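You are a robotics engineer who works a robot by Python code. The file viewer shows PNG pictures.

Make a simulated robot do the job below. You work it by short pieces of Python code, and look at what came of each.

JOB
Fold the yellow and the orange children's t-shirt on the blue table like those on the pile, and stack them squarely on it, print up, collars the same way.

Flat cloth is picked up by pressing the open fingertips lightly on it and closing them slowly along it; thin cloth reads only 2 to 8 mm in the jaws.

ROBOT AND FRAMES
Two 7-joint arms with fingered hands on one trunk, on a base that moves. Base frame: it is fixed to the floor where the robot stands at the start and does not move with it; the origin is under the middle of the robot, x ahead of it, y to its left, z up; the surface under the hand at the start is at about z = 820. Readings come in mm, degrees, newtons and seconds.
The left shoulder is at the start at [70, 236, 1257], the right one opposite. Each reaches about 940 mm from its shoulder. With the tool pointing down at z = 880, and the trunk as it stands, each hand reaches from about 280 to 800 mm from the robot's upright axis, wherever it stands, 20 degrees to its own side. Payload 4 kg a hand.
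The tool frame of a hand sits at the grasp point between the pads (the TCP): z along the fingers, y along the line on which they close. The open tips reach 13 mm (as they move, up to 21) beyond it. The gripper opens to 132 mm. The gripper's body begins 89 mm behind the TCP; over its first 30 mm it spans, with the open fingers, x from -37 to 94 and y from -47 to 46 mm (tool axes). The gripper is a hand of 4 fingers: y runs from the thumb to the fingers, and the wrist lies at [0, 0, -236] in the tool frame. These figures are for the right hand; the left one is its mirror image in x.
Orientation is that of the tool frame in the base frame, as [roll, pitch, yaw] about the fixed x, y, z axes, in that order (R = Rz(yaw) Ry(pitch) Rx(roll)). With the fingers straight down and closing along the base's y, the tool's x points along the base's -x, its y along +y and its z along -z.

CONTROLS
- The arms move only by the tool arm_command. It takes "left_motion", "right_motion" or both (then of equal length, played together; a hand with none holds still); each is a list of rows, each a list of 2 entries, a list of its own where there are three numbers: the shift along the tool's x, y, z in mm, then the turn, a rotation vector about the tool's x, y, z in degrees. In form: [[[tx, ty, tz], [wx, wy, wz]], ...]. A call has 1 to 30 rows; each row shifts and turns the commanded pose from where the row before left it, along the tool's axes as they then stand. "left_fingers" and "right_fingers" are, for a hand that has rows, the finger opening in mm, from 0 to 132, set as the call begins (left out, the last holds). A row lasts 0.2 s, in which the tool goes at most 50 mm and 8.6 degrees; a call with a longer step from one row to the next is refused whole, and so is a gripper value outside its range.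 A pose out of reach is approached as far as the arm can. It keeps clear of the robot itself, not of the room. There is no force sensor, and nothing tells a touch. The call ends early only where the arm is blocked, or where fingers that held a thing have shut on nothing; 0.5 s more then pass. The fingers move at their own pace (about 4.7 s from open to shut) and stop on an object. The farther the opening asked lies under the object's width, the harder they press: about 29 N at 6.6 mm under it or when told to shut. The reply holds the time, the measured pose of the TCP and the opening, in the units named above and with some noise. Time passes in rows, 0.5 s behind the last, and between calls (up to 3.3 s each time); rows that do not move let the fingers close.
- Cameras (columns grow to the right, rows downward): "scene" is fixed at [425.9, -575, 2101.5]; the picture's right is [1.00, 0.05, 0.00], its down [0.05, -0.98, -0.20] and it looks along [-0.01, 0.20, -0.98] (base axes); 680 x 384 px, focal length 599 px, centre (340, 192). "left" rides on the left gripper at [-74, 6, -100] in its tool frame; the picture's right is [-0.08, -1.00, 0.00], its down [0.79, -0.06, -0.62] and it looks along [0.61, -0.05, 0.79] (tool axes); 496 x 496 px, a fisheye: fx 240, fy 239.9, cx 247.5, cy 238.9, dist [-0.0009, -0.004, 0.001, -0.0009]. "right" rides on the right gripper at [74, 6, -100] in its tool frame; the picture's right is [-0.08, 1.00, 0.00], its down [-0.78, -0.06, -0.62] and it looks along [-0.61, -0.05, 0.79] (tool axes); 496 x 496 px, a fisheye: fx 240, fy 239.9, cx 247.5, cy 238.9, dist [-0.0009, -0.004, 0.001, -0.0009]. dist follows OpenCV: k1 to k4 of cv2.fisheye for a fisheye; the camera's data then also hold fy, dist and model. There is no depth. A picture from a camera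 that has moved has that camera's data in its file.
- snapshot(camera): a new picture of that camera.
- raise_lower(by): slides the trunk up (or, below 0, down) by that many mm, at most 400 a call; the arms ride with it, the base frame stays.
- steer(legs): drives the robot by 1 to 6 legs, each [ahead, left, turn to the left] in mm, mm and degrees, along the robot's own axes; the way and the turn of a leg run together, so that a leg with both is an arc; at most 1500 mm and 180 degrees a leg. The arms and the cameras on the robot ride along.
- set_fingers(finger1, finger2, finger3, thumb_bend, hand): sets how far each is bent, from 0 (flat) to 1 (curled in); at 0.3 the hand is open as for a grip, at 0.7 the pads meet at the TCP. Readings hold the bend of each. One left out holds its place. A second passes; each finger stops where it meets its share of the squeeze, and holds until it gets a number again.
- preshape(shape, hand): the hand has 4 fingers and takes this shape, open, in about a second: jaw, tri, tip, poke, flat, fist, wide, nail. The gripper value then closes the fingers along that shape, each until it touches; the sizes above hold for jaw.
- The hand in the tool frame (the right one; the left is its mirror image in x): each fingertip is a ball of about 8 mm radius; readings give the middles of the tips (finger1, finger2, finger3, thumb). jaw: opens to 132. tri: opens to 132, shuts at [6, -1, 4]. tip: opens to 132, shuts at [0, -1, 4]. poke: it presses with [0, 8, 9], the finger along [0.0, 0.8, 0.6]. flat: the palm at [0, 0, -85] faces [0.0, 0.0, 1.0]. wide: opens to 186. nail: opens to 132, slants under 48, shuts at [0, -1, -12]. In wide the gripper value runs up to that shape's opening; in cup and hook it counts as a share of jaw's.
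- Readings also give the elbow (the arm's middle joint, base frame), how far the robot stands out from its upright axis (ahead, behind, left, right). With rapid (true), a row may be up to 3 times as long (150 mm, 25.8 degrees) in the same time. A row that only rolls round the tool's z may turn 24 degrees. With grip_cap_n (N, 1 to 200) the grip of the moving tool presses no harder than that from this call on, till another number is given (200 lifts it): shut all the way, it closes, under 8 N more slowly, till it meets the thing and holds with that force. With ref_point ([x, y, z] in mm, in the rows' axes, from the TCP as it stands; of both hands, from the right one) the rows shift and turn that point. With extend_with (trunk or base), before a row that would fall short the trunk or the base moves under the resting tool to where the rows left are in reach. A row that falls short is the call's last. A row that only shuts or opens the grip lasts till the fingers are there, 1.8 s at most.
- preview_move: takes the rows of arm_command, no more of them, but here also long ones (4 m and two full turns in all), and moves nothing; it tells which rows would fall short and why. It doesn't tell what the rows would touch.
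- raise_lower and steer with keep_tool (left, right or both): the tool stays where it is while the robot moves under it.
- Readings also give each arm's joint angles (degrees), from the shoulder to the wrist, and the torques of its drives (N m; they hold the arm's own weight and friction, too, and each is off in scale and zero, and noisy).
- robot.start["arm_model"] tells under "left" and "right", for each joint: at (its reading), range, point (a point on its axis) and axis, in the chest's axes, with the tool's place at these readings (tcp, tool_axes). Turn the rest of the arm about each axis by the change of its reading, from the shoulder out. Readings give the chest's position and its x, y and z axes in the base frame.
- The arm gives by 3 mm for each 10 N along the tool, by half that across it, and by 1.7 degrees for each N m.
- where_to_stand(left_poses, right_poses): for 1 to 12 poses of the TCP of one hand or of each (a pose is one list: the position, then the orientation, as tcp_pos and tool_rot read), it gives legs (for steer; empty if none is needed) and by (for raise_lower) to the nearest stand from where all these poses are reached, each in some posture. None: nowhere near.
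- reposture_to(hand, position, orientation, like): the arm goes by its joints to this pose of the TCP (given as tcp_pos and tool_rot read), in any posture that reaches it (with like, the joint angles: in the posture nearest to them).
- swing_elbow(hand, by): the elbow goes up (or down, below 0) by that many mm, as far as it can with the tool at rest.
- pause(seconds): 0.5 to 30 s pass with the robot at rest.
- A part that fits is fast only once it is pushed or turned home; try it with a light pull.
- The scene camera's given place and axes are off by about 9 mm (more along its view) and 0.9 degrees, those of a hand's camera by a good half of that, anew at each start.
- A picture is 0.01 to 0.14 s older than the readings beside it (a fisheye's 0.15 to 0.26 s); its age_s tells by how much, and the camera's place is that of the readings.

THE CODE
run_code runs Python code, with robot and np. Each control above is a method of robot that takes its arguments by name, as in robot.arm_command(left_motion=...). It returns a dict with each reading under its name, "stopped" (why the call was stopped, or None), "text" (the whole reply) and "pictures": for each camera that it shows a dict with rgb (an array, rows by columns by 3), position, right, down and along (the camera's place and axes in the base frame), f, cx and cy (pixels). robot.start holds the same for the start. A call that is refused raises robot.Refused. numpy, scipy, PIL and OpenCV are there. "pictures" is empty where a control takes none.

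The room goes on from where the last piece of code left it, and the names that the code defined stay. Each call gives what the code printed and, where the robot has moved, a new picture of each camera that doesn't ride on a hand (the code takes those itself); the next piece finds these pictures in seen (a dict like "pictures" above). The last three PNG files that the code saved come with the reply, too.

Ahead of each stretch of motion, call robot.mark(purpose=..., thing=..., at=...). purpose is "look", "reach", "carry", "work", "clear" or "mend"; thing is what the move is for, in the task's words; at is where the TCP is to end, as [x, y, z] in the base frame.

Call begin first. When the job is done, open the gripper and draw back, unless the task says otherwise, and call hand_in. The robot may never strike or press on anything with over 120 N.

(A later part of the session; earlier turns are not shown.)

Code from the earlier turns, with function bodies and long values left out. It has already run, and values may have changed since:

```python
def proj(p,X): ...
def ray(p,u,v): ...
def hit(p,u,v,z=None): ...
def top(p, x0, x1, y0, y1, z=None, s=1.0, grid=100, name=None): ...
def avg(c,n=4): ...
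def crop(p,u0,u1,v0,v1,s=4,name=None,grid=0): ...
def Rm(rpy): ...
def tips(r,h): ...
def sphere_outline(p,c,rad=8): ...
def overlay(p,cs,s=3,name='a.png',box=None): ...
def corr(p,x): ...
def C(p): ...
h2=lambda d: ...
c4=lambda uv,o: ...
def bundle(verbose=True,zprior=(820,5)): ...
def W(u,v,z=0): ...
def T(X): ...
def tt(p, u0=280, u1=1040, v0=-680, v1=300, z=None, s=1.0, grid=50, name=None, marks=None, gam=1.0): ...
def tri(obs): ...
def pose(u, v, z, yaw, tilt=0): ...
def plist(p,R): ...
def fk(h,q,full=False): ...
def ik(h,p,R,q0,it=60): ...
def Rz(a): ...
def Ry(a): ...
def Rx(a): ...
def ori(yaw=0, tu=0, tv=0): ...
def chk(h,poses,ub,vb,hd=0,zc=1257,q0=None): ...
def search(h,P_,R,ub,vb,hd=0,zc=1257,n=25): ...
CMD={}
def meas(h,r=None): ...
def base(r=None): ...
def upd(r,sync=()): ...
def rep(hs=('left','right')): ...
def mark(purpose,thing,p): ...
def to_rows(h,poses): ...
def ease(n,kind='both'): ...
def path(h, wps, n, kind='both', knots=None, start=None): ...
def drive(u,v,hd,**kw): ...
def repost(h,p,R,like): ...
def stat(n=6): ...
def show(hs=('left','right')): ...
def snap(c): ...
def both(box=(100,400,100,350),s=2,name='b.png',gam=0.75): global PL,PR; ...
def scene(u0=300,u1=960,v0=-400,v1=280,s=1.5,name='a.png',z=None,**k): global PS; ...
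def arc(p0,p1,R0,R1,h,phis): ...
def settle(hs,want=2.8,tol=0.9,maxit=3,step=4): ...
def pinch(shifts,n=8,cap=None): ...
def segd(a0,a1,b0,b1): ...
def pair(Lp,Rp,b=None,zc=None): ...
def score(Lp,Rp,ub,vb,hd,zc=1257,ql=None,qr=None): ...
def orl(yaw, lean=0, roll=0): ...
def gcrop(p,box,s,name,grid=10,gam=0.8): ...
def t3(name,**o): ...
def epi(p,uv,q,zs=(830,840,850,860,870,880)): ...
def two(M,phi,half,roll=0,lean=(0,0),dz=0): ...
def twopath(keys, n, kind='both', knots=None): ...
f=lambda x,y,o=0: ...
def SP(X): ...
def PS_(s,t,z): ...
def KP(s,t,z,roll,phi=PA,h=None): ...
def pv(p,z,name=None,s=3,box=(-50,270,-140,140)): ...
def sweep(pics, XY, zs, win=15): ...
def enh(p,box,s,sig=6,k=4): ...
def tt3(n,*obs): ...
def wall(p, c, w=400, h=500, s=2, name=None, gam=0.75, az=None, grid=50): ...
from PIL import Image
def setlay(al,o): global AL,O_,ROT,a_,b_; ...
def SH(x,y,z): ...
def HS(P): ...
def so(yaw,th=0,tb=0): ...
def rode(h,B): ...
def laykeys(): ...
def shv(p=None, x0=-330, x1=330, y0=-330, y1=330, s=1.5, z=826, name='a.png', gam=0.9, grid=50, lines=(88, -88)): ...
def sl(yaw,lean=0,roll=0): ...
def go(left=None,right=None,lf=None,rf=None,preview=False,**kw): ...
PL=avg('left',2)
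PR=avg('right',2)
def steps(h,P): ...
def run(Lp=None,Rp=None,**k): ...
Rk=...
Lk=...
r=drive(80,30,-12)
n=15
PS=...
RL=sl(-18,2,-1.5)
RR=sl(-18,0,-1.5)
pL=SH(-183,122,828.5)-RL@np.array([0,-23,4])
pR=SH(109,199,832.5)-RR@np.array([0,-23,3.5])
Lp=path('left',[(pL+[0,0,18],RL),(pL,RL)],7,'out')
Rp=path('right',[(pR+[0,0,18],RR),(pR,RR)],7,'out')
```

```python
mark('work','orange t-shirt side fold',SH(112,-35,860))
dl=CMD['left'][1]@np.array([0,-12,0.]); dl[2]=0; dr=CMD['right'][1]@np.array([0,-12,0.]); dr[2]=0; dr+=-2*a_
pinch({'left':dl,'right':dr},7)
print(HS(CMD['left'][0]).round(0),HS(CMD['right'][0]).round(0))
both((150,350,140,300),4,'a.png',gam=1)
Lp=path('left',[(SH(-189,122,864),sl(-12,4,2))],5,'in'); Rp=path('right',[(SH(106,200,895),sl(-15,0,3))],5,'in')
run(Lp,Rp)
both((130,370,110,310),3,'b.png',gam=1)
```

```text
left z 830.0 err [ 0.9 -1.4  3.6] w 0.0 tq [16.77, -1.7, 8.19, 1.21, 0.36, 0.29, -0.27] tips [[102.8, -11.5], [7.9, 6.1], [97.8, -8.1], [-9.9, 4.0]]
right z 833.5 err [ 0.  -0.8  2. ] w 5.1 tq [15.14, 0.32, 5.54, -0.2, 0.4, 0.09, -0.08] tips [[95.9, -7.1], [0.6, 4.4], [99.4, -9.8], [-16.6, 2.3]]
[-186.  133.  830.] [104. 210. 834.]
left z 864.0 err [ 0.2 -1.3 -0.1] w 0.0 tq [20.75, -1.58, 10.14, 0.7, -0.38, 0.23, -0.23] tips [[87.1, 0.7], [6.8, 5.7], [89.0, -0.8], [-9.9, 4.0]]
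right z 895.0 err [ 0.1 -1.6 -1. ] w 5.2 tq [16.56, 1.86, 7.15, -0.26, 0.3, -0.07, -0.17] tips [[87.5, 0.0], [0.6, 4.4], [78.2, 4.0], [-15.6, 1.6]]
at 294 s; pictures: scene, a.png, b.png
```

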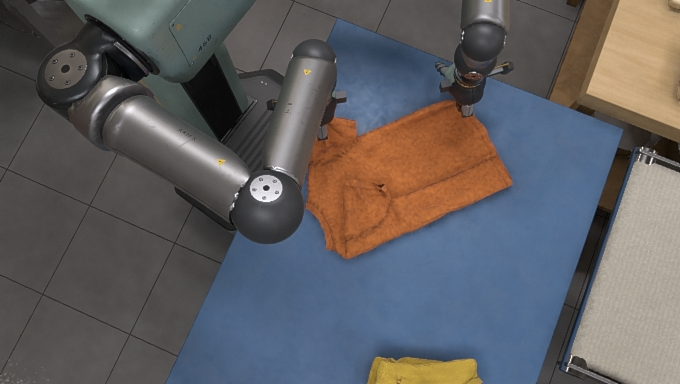

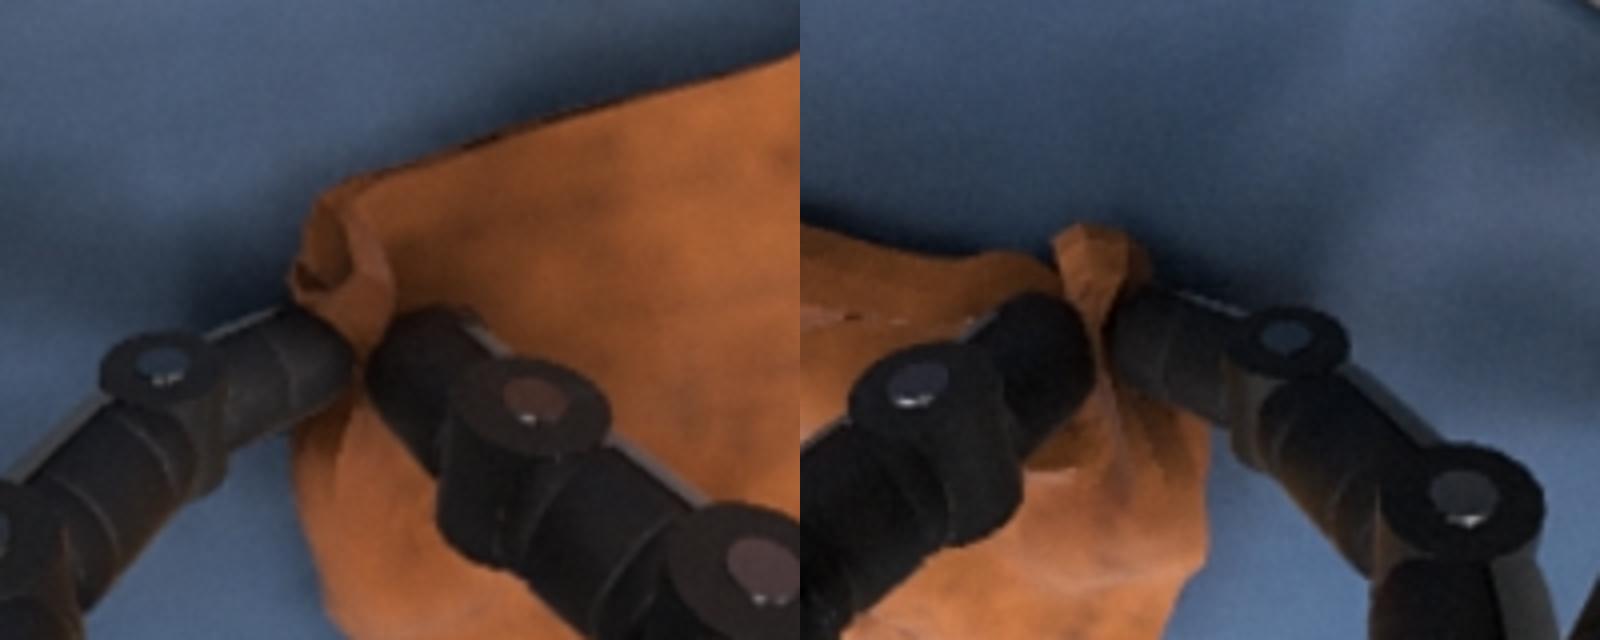

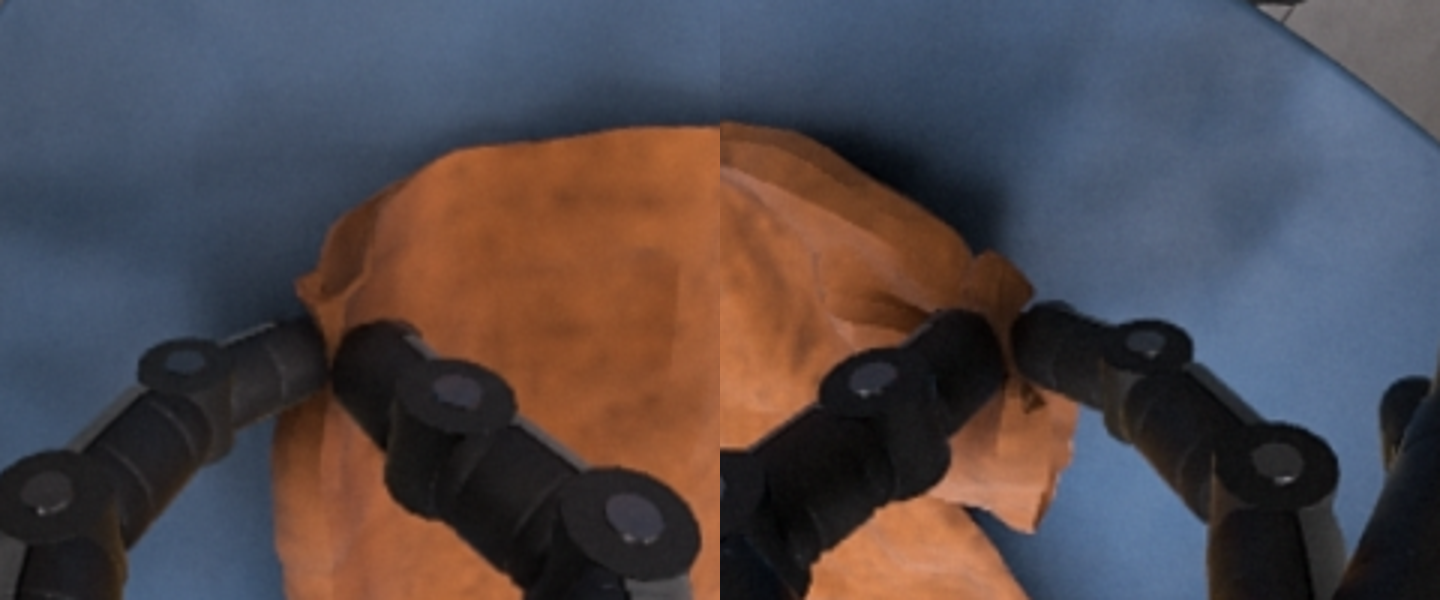

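```python
n=12
Lk=[(SH(-191,110,876),sl(-8,5,3)),(SH(-193,92,882),sl(-3,7,5)),(SH(-195,74,878),sl(3,9,6)),(SH(-196,60,867),sl(8,11,7))]
Rk=[(SH(108,160,935),sl(-9,0,7)),(SH(110,98,955),sl(0,0,12)),(SH(111,38,938),sl(11,0,16)),(SH(112,0,900),sl(20,0,18))]
kn=[0,.25,.5,.77,1]
Lp=path('left',Lk,n,knots=kn); Rp=path('right',Rk,n,knots=kn)
def look2(z=834):
    global PS,PL,PR
    PS=avg('scene',2); PL=avg('left',2); PR=avg('right',2)
    A=shv(PR,x0=-60,x1=260,y0=-130,y1=150,s=2.5,z=z,name=None,grid=20,gam=1)
    B=shv(PL,x0=-250,x1=70,y0=-130,y1=150,s=2.5,z=z,name=None,grid=20,gam=1)
    Image.fromarray(np.hstack([np.array(A),np.array(B)])).save('b.png'); shv(x0=-280,x1=280,y0=-200,y1=200,s=2,z=830)
if run(Lp,Rp): look2()
```

```text
left z 867.0 err [ 1.1 -1.1 -0.7] w 0.0 tq [24.11, -0.79, 9.39, -0.55, -0.62, 0.09, -0.33] tips [[87.1, 0.7], [6.8, 5.7], [89.0, -0.8], [-9.9, 4.0]]
right z 900.0 err [ 0.4 -0.8 -1.5] w 5.1 tq [21.93, 0.85, 7.16, -2.5, -0.03, 0.23, -0.07] tips [[87.5, 0.0], [0.6, 4.4], [78.2, 4.0], [-16.1, 1.2]]
at 298 s; pictures: scene, b.png, a.png
```

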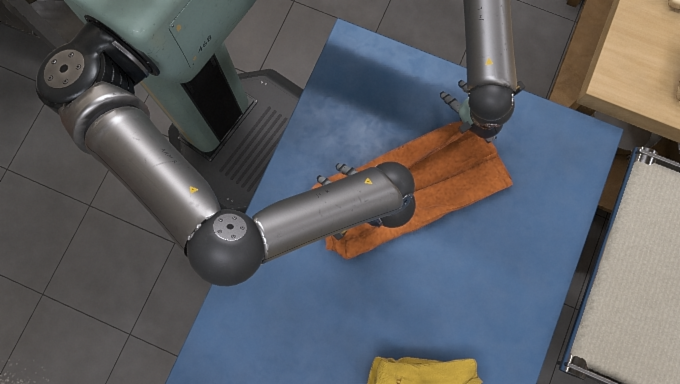

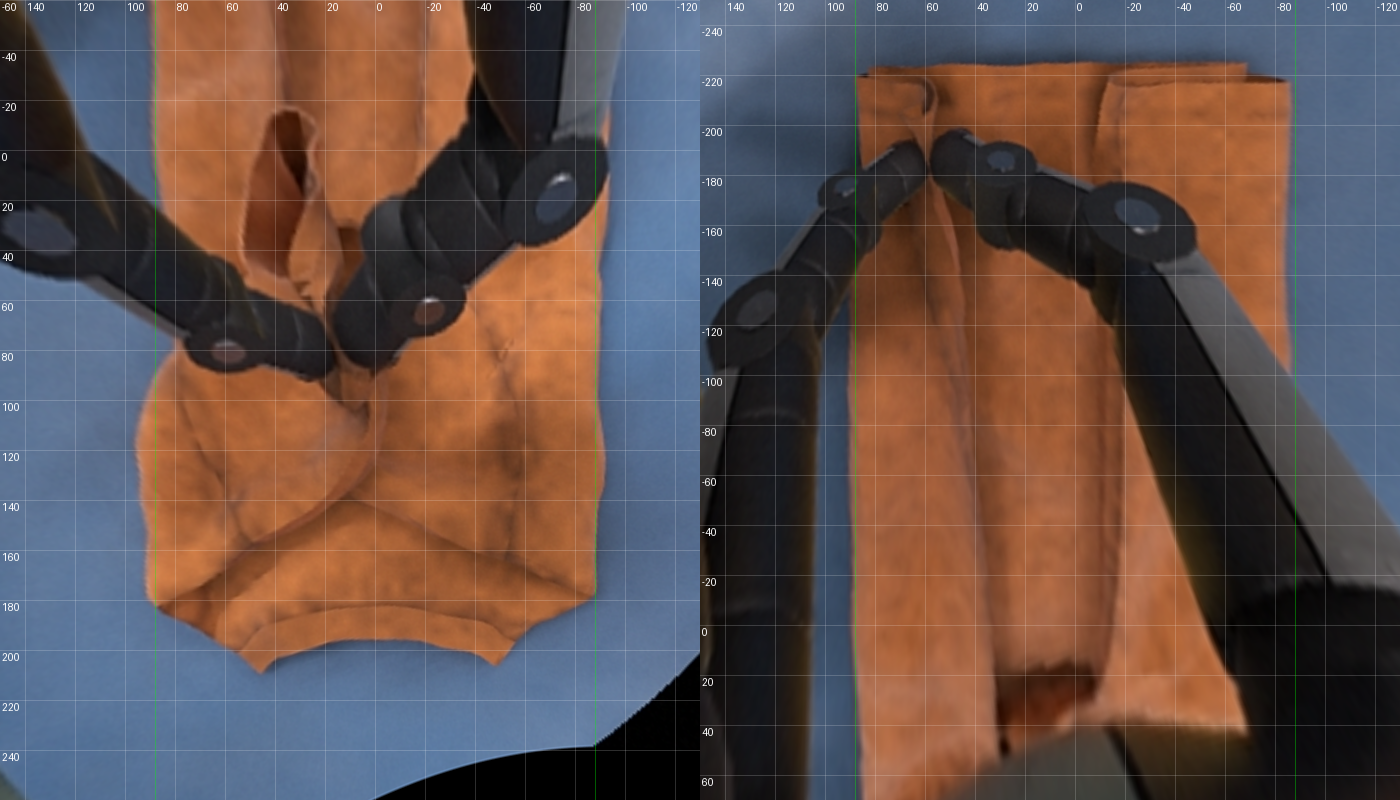

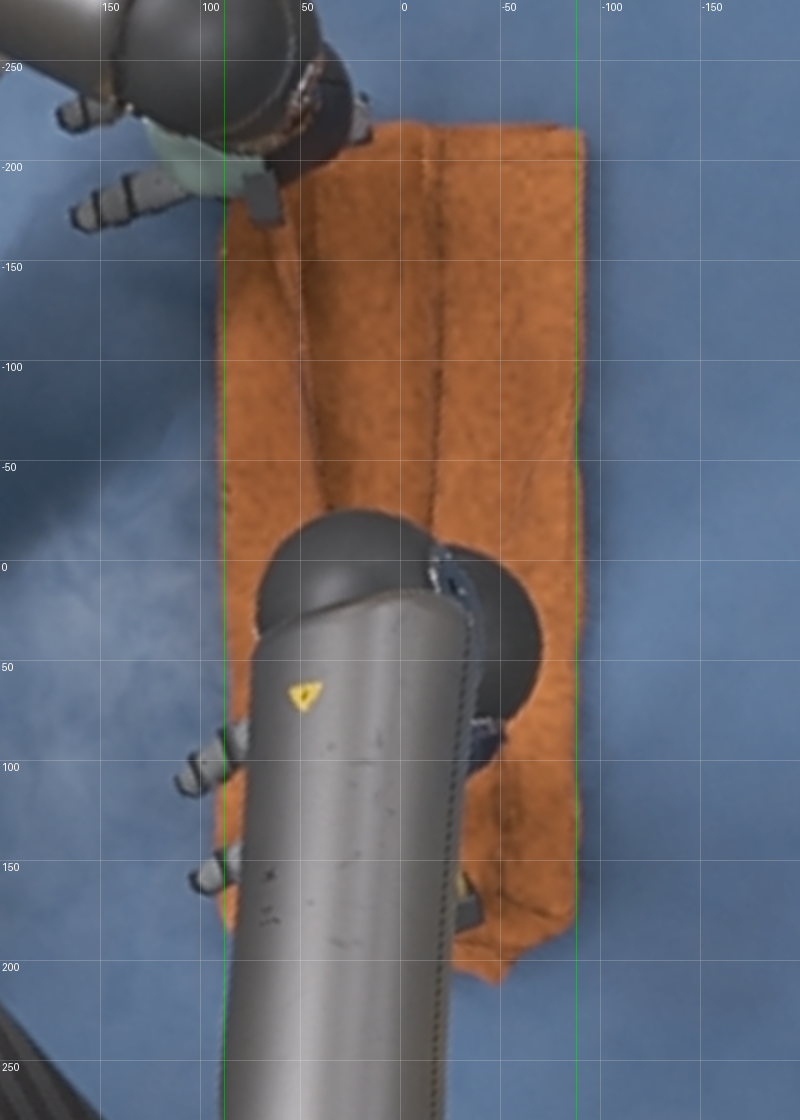

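```python
n=6
Lp=path('left',[(SH(-197,50,859),None),(SH(-198,42,848),sl(10,12,9))],n,'out')
Rp=path('right',[(SH(111,-18,882),None),(SH(110,-30,862),sl(25,0,21))],n,'out')
if run(Lp,Rp): look2(); both((130,370,110,310),3,'c.png',gam=1)
```

```text
left z 848.0 err [ 1.  -1.  -0.6] w 0.0 tq [24.59, -0.35, 8.98, -0.6, -0.7, -0.11, -0.21] tips [[87.1, 0.7], [6.8, 5.7], [89.0, -0.8], [-9.9, 4.0]]
right z 862.0 err [ 0.  -0.6 -1.5] w 5.1 tq [24.26, 1.19, 6.17, -2.96, -0.12, 0.22, -0.06] tips [[87.5, 0.0], [0.6, 4.4], [78.2, 4.0], [-16.1, 1.2]]
at 300 s; pictures: scene, b.png, a.png, c.png
```

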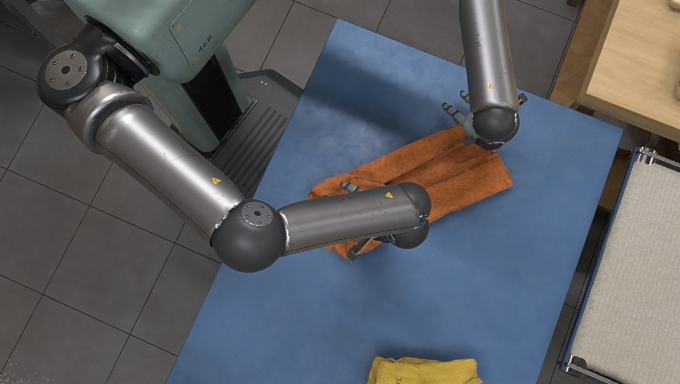

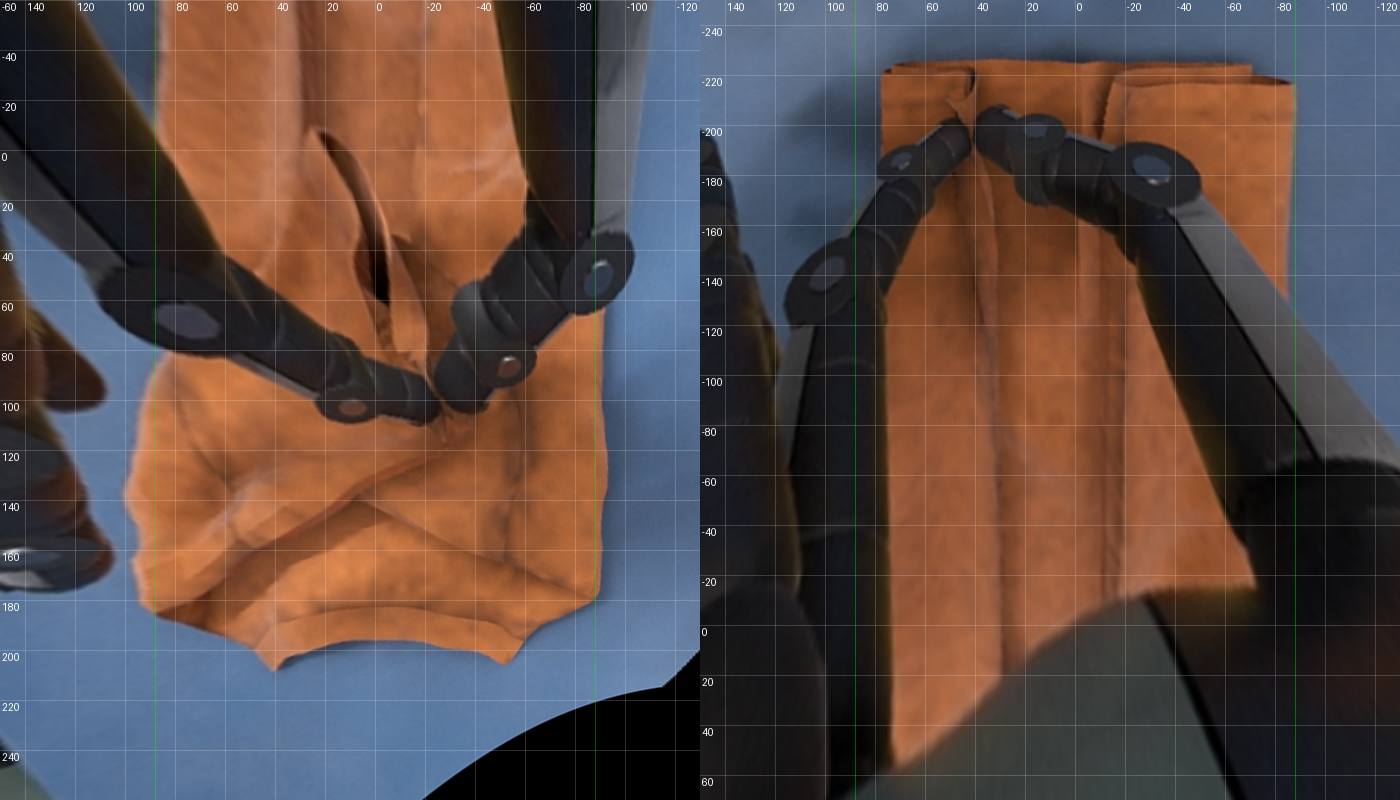

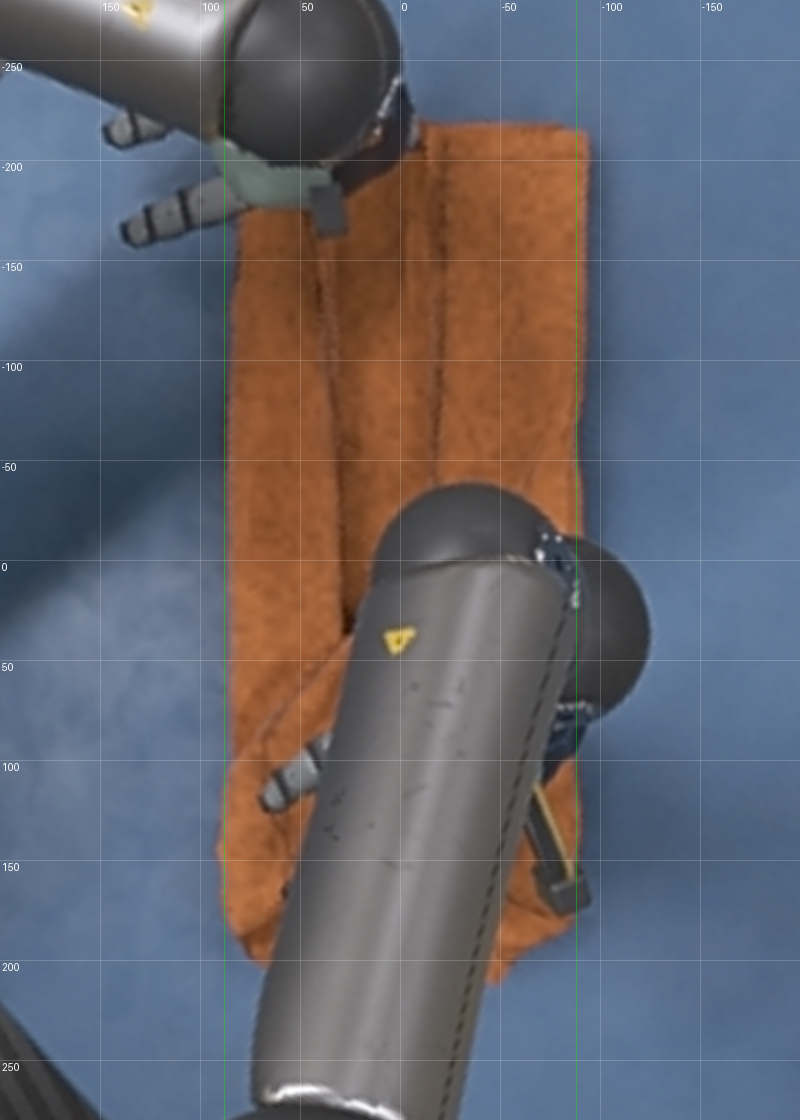

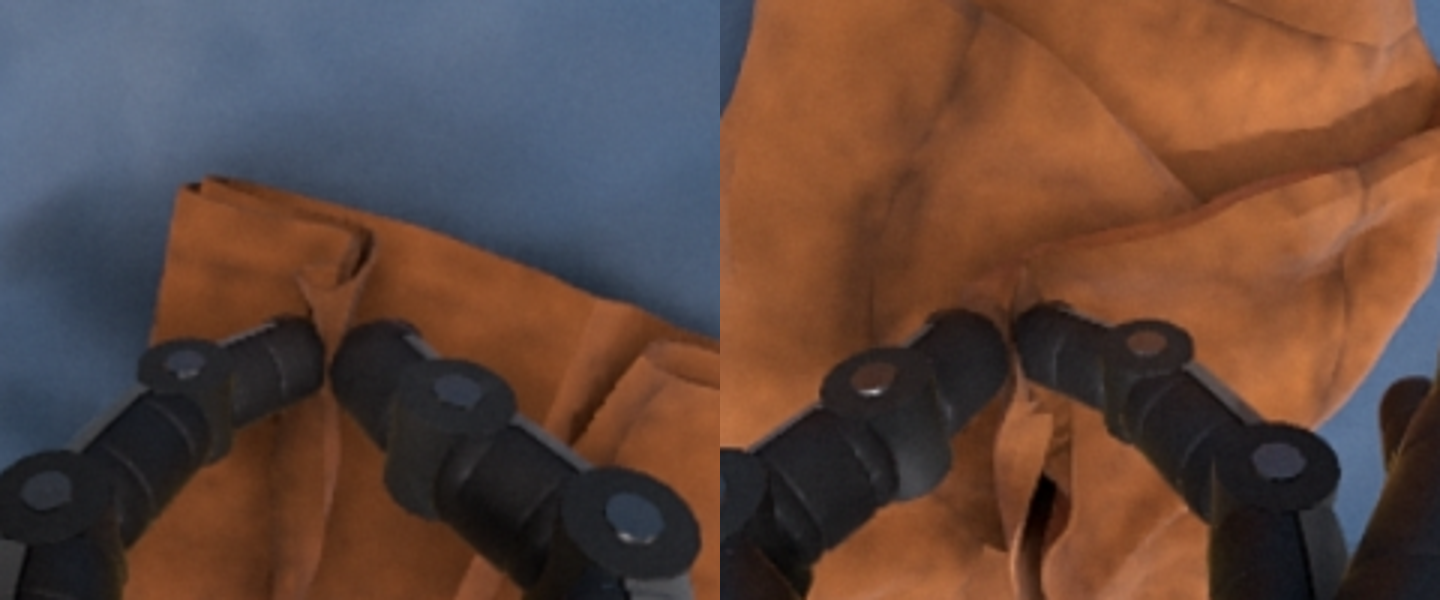

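```python
pl,Rl=CMD['left']; pr,Rr=CMD['right']
mark('clear','orange t-shirt side fold',SH(40,-110,950))
Lp=[(pl+[0,0,1.0*i]-b_*1.5*i,Rl) for i in range(1,5)]; Rp=[(pr+[0,0,0.7*i]-b_*1.0*i,Rr) for i in range(1,5)]
n=10
Lp+=path('left',[(Lp[-1][0]+[0,0,35]-b_*6,None),(SH(-150,-20,945),sl(30,5,0))],n,start=Lp[-1],knots=[0,.25,1])
Rp+=path('right',[(Rp[-1][0]+[0,0,32]-b_*10,None),(SH(60,-120,950),sl(38,0,5))],n,start=Rp[-1],knots=[0,.25,1])
if run(Lp,Rp,lf=30,rf=30):
    PS=avg('scene',3); shv(x0=-280,x1=280,y0=-200,y1=200,s=2,z=830); both((20,490,20,420),2,'b.png',gam=1)
def hp(x,z,roll=0,yl=64,yr=-78,ln=12): return (SH(x,yl,z),sl(90,-ln,roll)),(SH(x,yr,z),sl(90,ln,roll))
print(HS(O_+hp(0,0)[0][1][:,2]).round(2),HS(O_+hp(0,0)[1][1][:,2]).round(2))
K=[hp(-210,900),hp(-210,835),hp(-160,940),hp(-80,1000),hp(0,1025,-5),hp(90,1000,-8),hp(150,940,-10),hp(180,868,-12)]
for B in [(195,-215,32),(170,-250,32),(150,-280,30),(170,-280,40),(130,-290,30),(190,-300,45),(110,-310,35)]:
    sl_,sr_=score([k[0] for k in K],[k[1] for k in K],*B); print(B,sl_,sr_)
```

```text
left z 945.0 err [ 1.7 -0.9 -0.8] w 30.4 tq [23.63, -0.42, 9.03, -2.29, -0.31, 0.18, -0.36] tips [[102.2, -12.3], [22.7, 5.1], [102.5, -11.7], [-24.6, 3.8]]
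right z 950.0 err [ 0.7 -0.7 -1.3] w 30.6 tq [25.24, 1.92, 6.06, -4.62, -0.01, -0.06, -0.05] tips [[103.3, -12.3], [22.2, 5.0], [103.6, -12.6], [-25.5, 3.0]]
[-0.   -0.21 -0.98] [ 0.    0.21 -0.98]
(195, -215, 32) [20, 21, 19, 21, 22, 11, 9, 1] [17, 18, 16, 16, 14, 1, -60, -50]
(170, -250, 32) [19, 20, 19, 20, 21, 14, 11, 10] [20, 13, 16, 16, 16, 9, -12, -7]
(150, -280, 30) [18, 19, 18, 19, 20, 16, 11, 14] [-64, -107, 18, 16, 17, 16, 6, 5]
(170, -280, 40) [19, 15, 18, 20, 22, 19, 14, 12] [17, 20, 15, 15, 13, 5, -32, -27]
(130, -290, 30) [18, 20, 17, 19, 20, 19, 14, 17] [-122, -125, 9, 16, 17, 17, 10, 9]
(190, -300, 45) [13, 9, 18, 21, 22, 19, 13, 14] [17, 18, 15, 14, 12, 1, -64, -58]
(110, -310, 35) [-10, -67, 18, 18, 20, 21, 21, 18] [-132, -131, 3, 15, 16, 15, 12, 10]
at 303 s; pictures: scene, a.png, b.png
```

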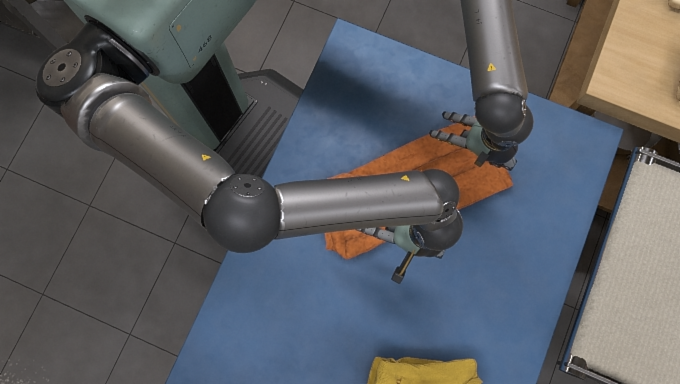

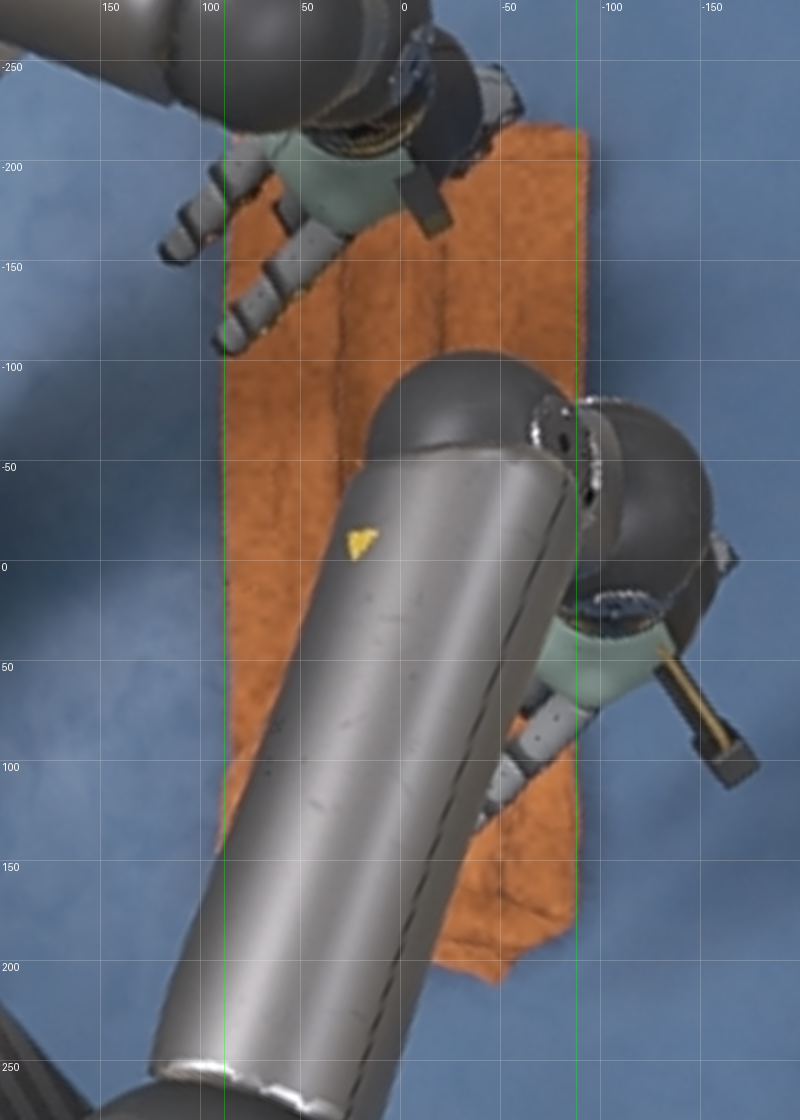

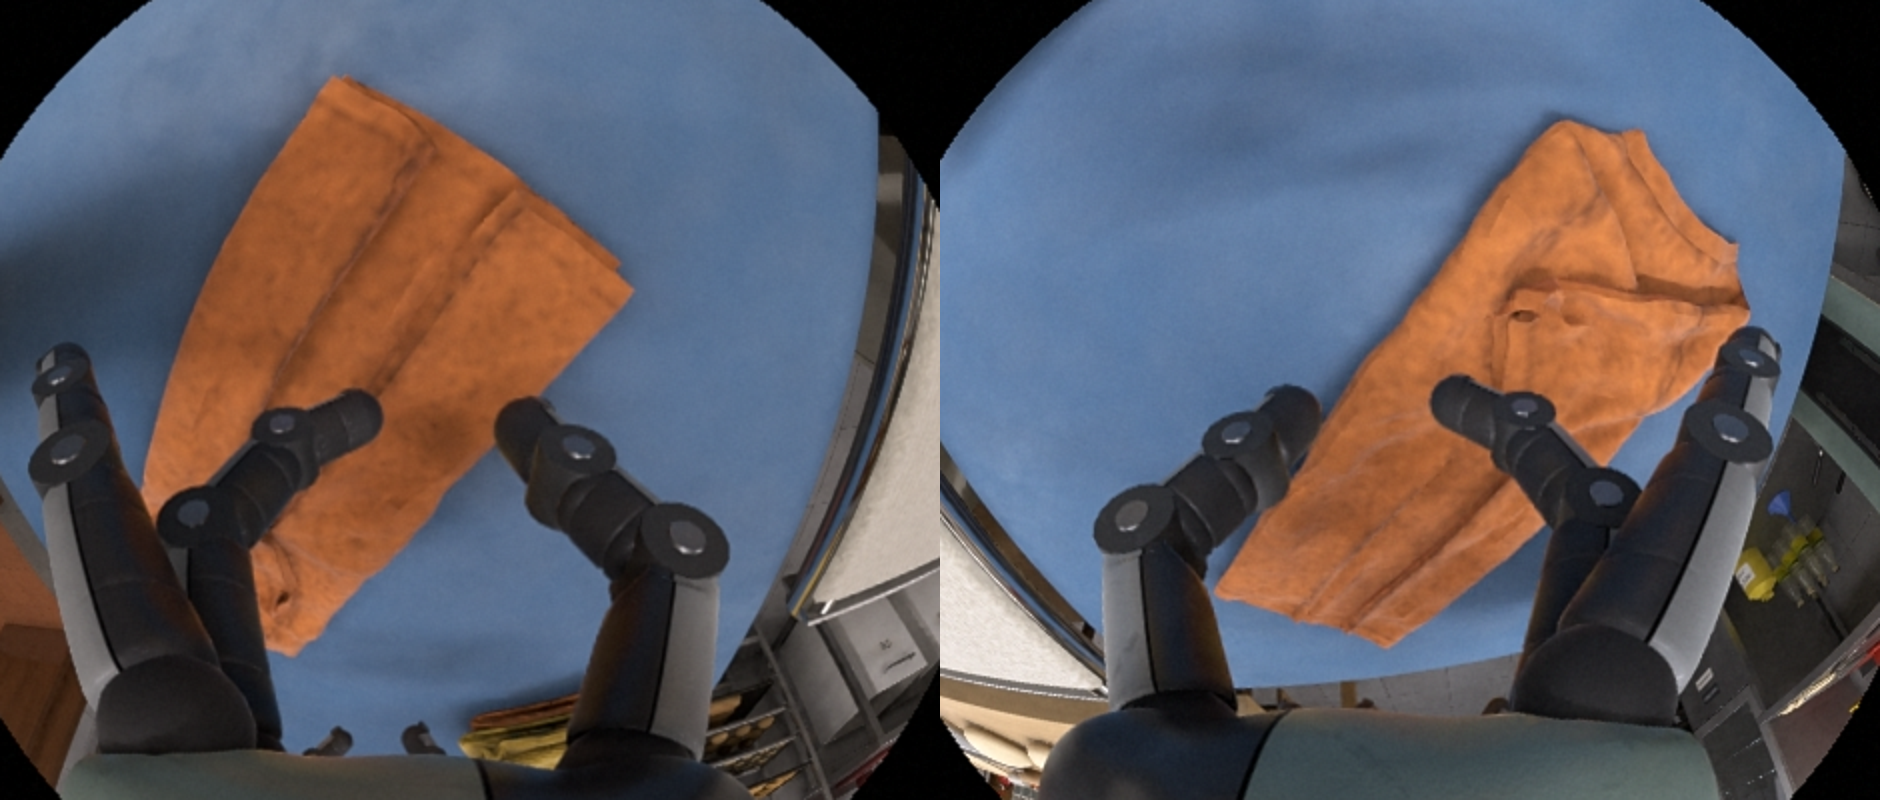

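```python
K=[hp(-210,900),hp(-210,835,2),hp(-190,890),hp(-160,940),hp(-80,1000),hp(0,1025,-3),hp(90,1000,-4),hp(150,940,-4),hp(170,900,-4),hp(182,868,-4)]
res=[]
for ub in (165,185,200):
  for vb in (-240,-265,-290):
    for hd in (22,28,34):
        B=(ub,vb,hd); sl_,sr_=score([k[0] for k in K],[k[1] for k in K],*B); res.append((min(sl_+sr_),B,sl_,sr_))
for r_ in sorted(res,key=lambda t:-t[0])[:7]: print(r_)
```

```text
(2, (185, -240, 28), [19, 20, 19, 19, 19, 20, 10, 7, 9, 11], [20, 4, 17, 16, 17, 17, 11, 2, 2, 3])
(1, (165, -240, 34), [19, 19, 18, 19, 20, 22, 19, 15, 16, 16], [17, 13, 16, 16, 15, 14, 10, 1, 1, 2])
(0, (165, -265, 34), [19, 19, 18, 19, 20, 21, 18, 14, 14, 16], [16, 0, 17, 16, 16, 15, 13, 3, 3, 4])
(0, (200, -265, 28), [19, 20, 19, 18, 19, 18, 6, 3, 4, 7], [16, 0, 18, 17, 18, 18, 12, 2, 2, 3])
(0, (200, -290, 34), [19, 19, 19, 19, 19, 20, 10, 6, 7, 9], [19, 7, 17, 17, 17, 17, 10, 1, 0, 1])
(-2, (185, -265, 34), [19, 19, 19, 19, 20, 21, 14, 10, 11, 13], [18, 12, 16, 16, 16, 16, 9, 0, -2, 1])
(-4, (200, -240, 28), [20, 21, 19, 19, 19, 18, 7, 5, 6, 9], [18, 14, 17, 17, 18, 17, 9, -2, -4, 1])
at 303 s; pictures: none, as the robot has not moved
```

```python
mark('reach','orange t-shirt hem',SH(-210,-78,835))
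r=drive(168,-243,33); print(base(),r['stopped'])
print(HS(CMD['left'][0]).round(0),HS(CMD['right'][0]).round(0))
PS=avg('scene',3); shv(x0=-280,x1=280,y0=-200,y1=200,s=2,z=830,name='c.png')
L,R=hp(-208,888,2,66,-78)
n=9
Lp=path('left',[L],n); Rp=path('right',[R],n)
pair(Lp[2::3],Rp[2::3])
if run(Lp,Rp):
    PL=avg('left',3); PR=avg('right',3)
    A=shv(PL,x0=-270,x1=-120,y0=-20,y1=130,s=5,z=832,name=None,grid=10,gam=1)
    B=shv(PR,x0=-270,x1=-120,y0=-140,y1=10,s=5,z=832,name=None,grid=10,gam=1)
    Image.fromarray(np.hstack([np.array(A),np.array(B)])).save('a.png'); both((20,490,20,420),2,'b.png',gam=1)
```

```text
(np.float64(171.74203216200755), np.float64(-238.63225764523955), 32.5) None
[-219.  177.  944.] [-143.  -43.  949.]
L ([102, 12, -118, 68, -71, 20, -28], 0, 0, 13) R ([102, 9, -121, 61, -71, 29, -47], 0, 0, 13) gap 189
L ([96, 11, -112, 64, -68, 18, -23], 0, 0, 16) R ([96, 6, -120, 46, -70, 33, -60], 0, 0, 14) gap 170
L ([91, 10, -107, 61, -65, 16, -21], 0, 0, 19) R ([92, 2, -127, 35, -65, 43, -65], 0, 0, 19) gap 135
left z 888.0 err [-0.3 -0.3 -0.1] w 30.4 tq [25.64, -0.6, 10.51, -0.07, 0.19, 0.19, -0.23] tips [[102.2, -12.3], [22.7, 5.1], [102.5, -11.7], [-24.6, 3.8]]
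right z 888.0 err [ 0.6 -1.4 -0.4] w 30.8 tq [27.43, 1.05, 4.4, -5.57, 0.2, 0.2, -0.1] tips [[103.3, -12.3], [22.2, 5.0], [103.6, -12.6], [-25.5, 3.0]]
at 308 s; pictures: scene, c.png, a.png, b.png
```

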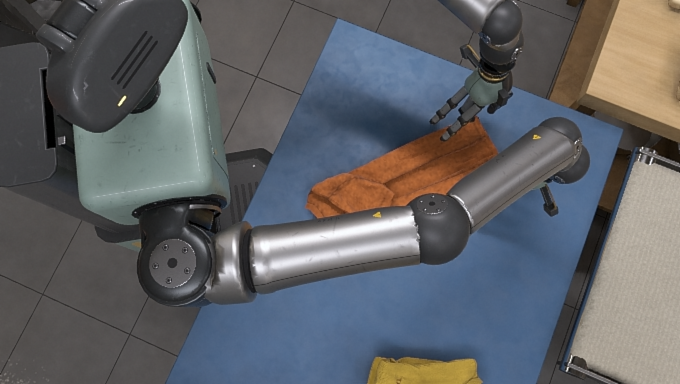

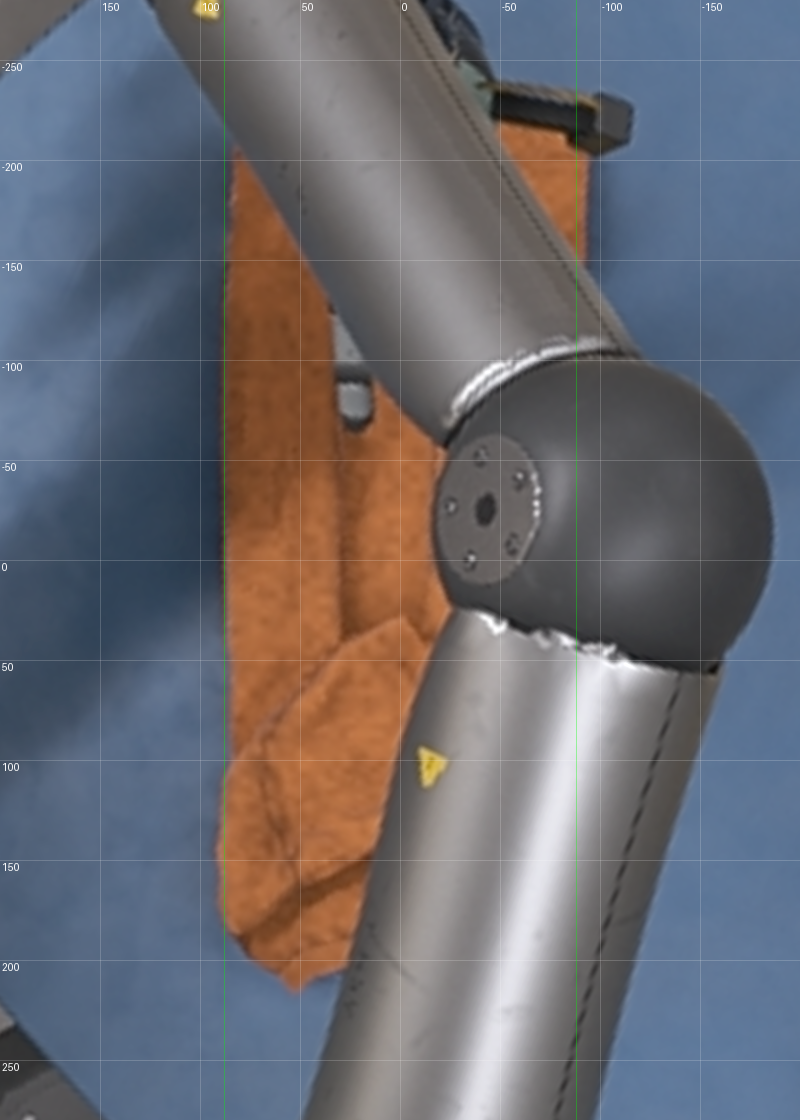

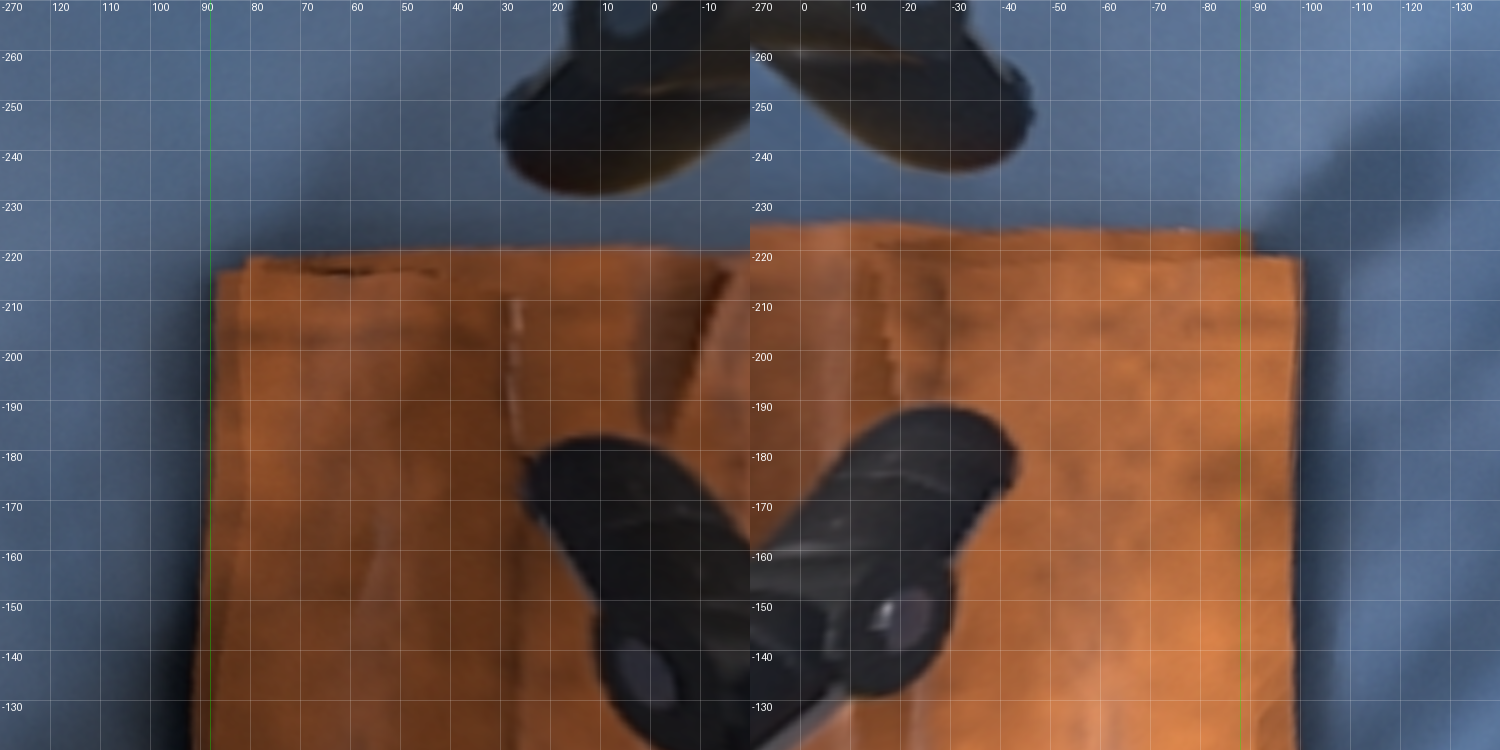

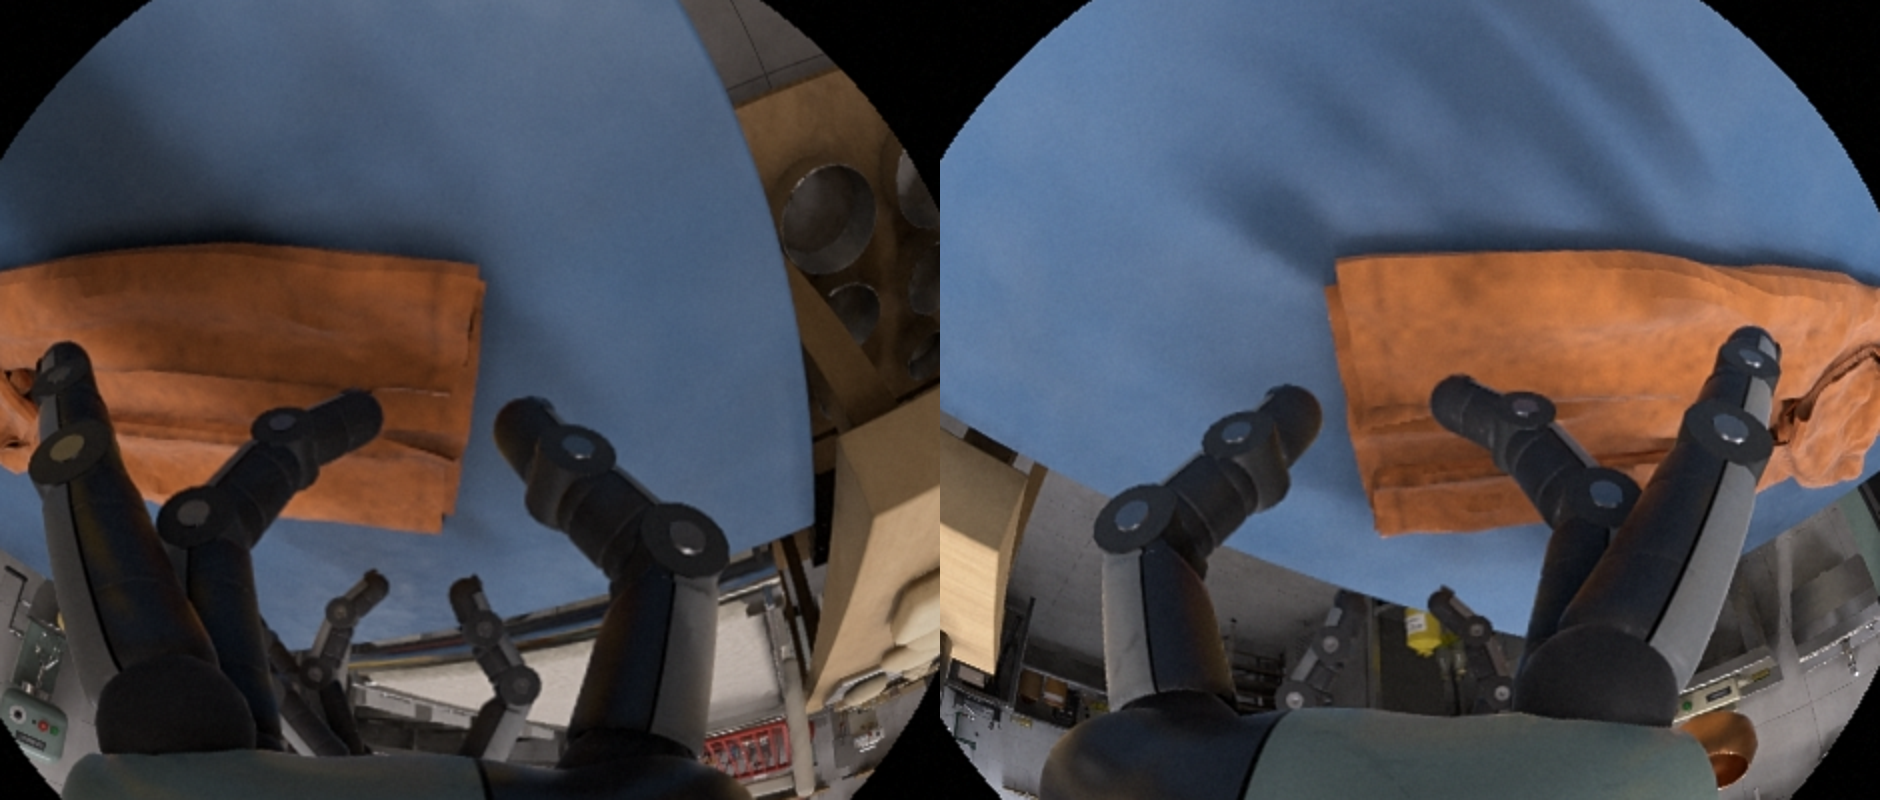

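```python
RL=sl(90,-12,5); RR=sl(90,12,5)
pL=SH(-230,64,826)-RL@np.array([0,-26.5,4]); pR=SH(-235,-76,829.5)-RR@np.array([0,-26.5,3.5])
print(HS(pL).round(1),HS(pL+RL@[0,24,5]).round(1),HS(pR).round(1),HS(pR+RR@[0,24,5]).round(1))
Lp=path('left',[(pL+[0,0,20],RL),(pL,RL)],7,'out'); Rp=path('right',[(pR+[0,0,20],RR),(pR,RR)],7,'out')
if run(Lp,Rp,lf=34,rf=34):
    settle(['left','right'],want=2.8)
    both((130,370,120,300),3,'a.png',gam=1)
```

```text
[-203.9   65.1  832.2] [-179.6   64.3  829.4] [-208.9  -77.   835.2] [-184.6  -76.1  832.4]
left z 832.2 err [ 0.6 -0.   2. ] w 34.0 tq [23.21, -1.43, 8.13, -0.47, 0.02, 0.13, -0.28] tips [[102.2, -12.3], [24.7, 4.6], [102.5, -11.7], [-26.3, 3.1]]
right z 835.2 err [2.1 1.  4.6] w 34.6 tq [20.94, 1.51, 1.33, -4.59, -0.17, -0.29, -0.06] tips [[103.3, -12.3], [24.3, 4.9], [103.6, -12.6], [-25.5, 3.0]]
at 310 s; pictures: scene, a.png
```

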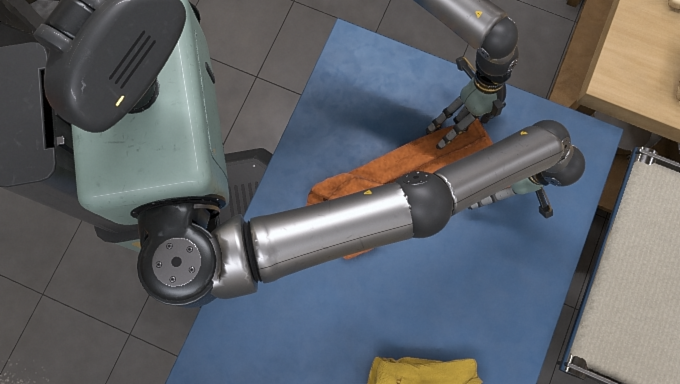

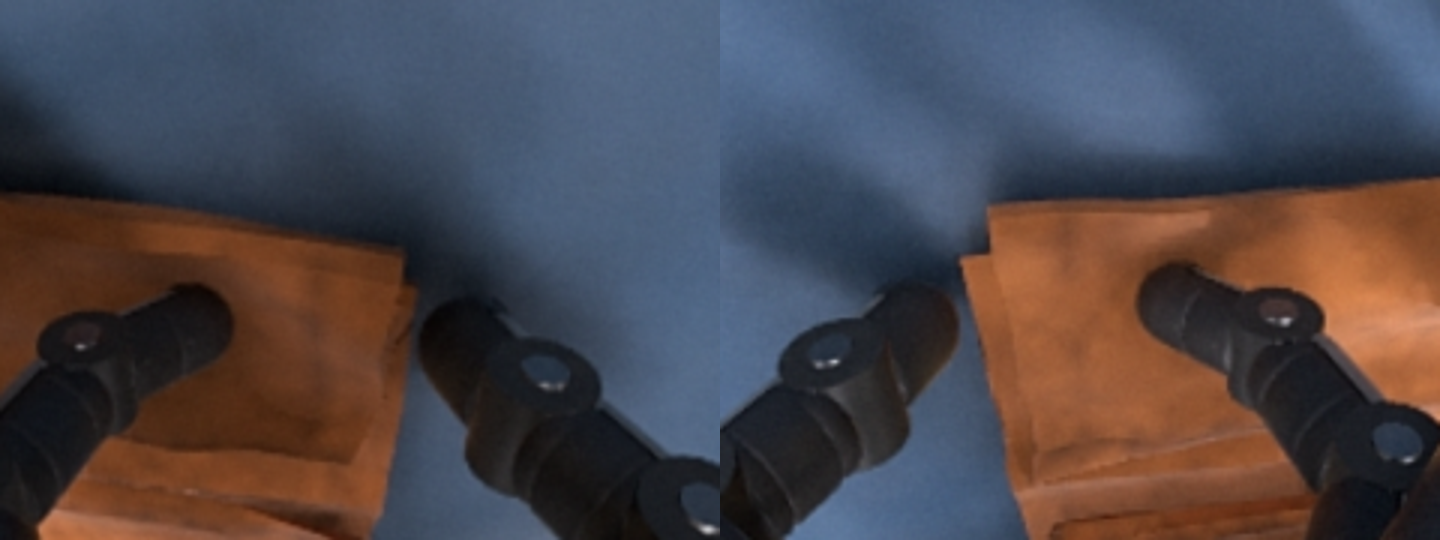

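```python
def about(h,R1,t):
    p,R=CMD[h]; return p+R@t-R1@t,R1
t=np.array([0,24.5,5.])
pl,Rl=about('left',sl(90,-12,8),t); pr,Rr=about('right',sl(90,12,9.5),t)
go([(pl,Rl)],[(pr+[0,0,1.2],Rr)]); show(['left','right'])
mark('work','orange t-shirt half fold',SH(182,-76,868))
pinch({'left':15*a_+[0,0,-1],'right':15*a_+[0,0,-1]},8)
both((130,370,120,300),3,'a.png',gam=1)
print(HS(CMD['left'][0]).round(0),HS(CMD['right'][0]).round(0))
L,R=hp(-176,895,4,65,-76)
if run(path('left',[L],5,'in'),path('right',[R],5,'in')): both((60,440,60,380),2,'b.png',gam=1)
```

```text
left z 830.9 err [1.3 1.1 4. ] w 35.1 tq [20.94, -1.53, 7.65, 0.67, -0.11, 0.47, -0.13] tips [[102.2, -12.3], [24.7, 4.6], [102.5, -11.7], [-24.7, 2.9]]
right z 834.5 err [2.7 1.3 6. ] w 32.9 tq [19.87, 1.24, 0.86, -3.65, -0.31, -0.38, -0.07] tips [[103.3, -12.3], [24.3, 4.9], [103.6, -12.6], [-25.5, 3.0]]
left z 829.9 err [1.1 0.7 4.7] w 0.0 tq [20.28, -2.45, 7.22, 0.71, -0.39, 0.37, -0.23] tips [[102.2, -12.3], [6.6, 5.8], [102.5, -11.7], [-12.2, 4.0]]
right z 833.5 err [3.3 1.6 6.9] w 0.0 tq [16.56, 0.57, 0.57, -2.14, -0.96, 0.2, -0.01] tips [[103.3, -12.3], [7.1, 6.1], [103.6, -12.6], [-11.7, 3.4]]
[-189.   65.  830.] [-194.  -77.  833.]
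left z 895.0 err [ 0.3 -0.2  0. ] w 0.0 tq [23.98, -0.51, 10.64, 0.63, 0.02, 0.29, -0.31] tips [[80.7, 2.8], [6.6, 5.8], [78.1, 3.8], [-11.1, 3.7]]
right z 895.0 err [-1.8 -3.4 -1.7] w 0.0 tq [26.07, 0.3, 6.6, -3.85, 0.13, 0.19, -0.06] tips [[83.9, 1.9], [5.7, 5.1], [77.1, 4.6], [-11.7, 3.4]]
at 315 s; pictures: scene, a.png, b.png
```

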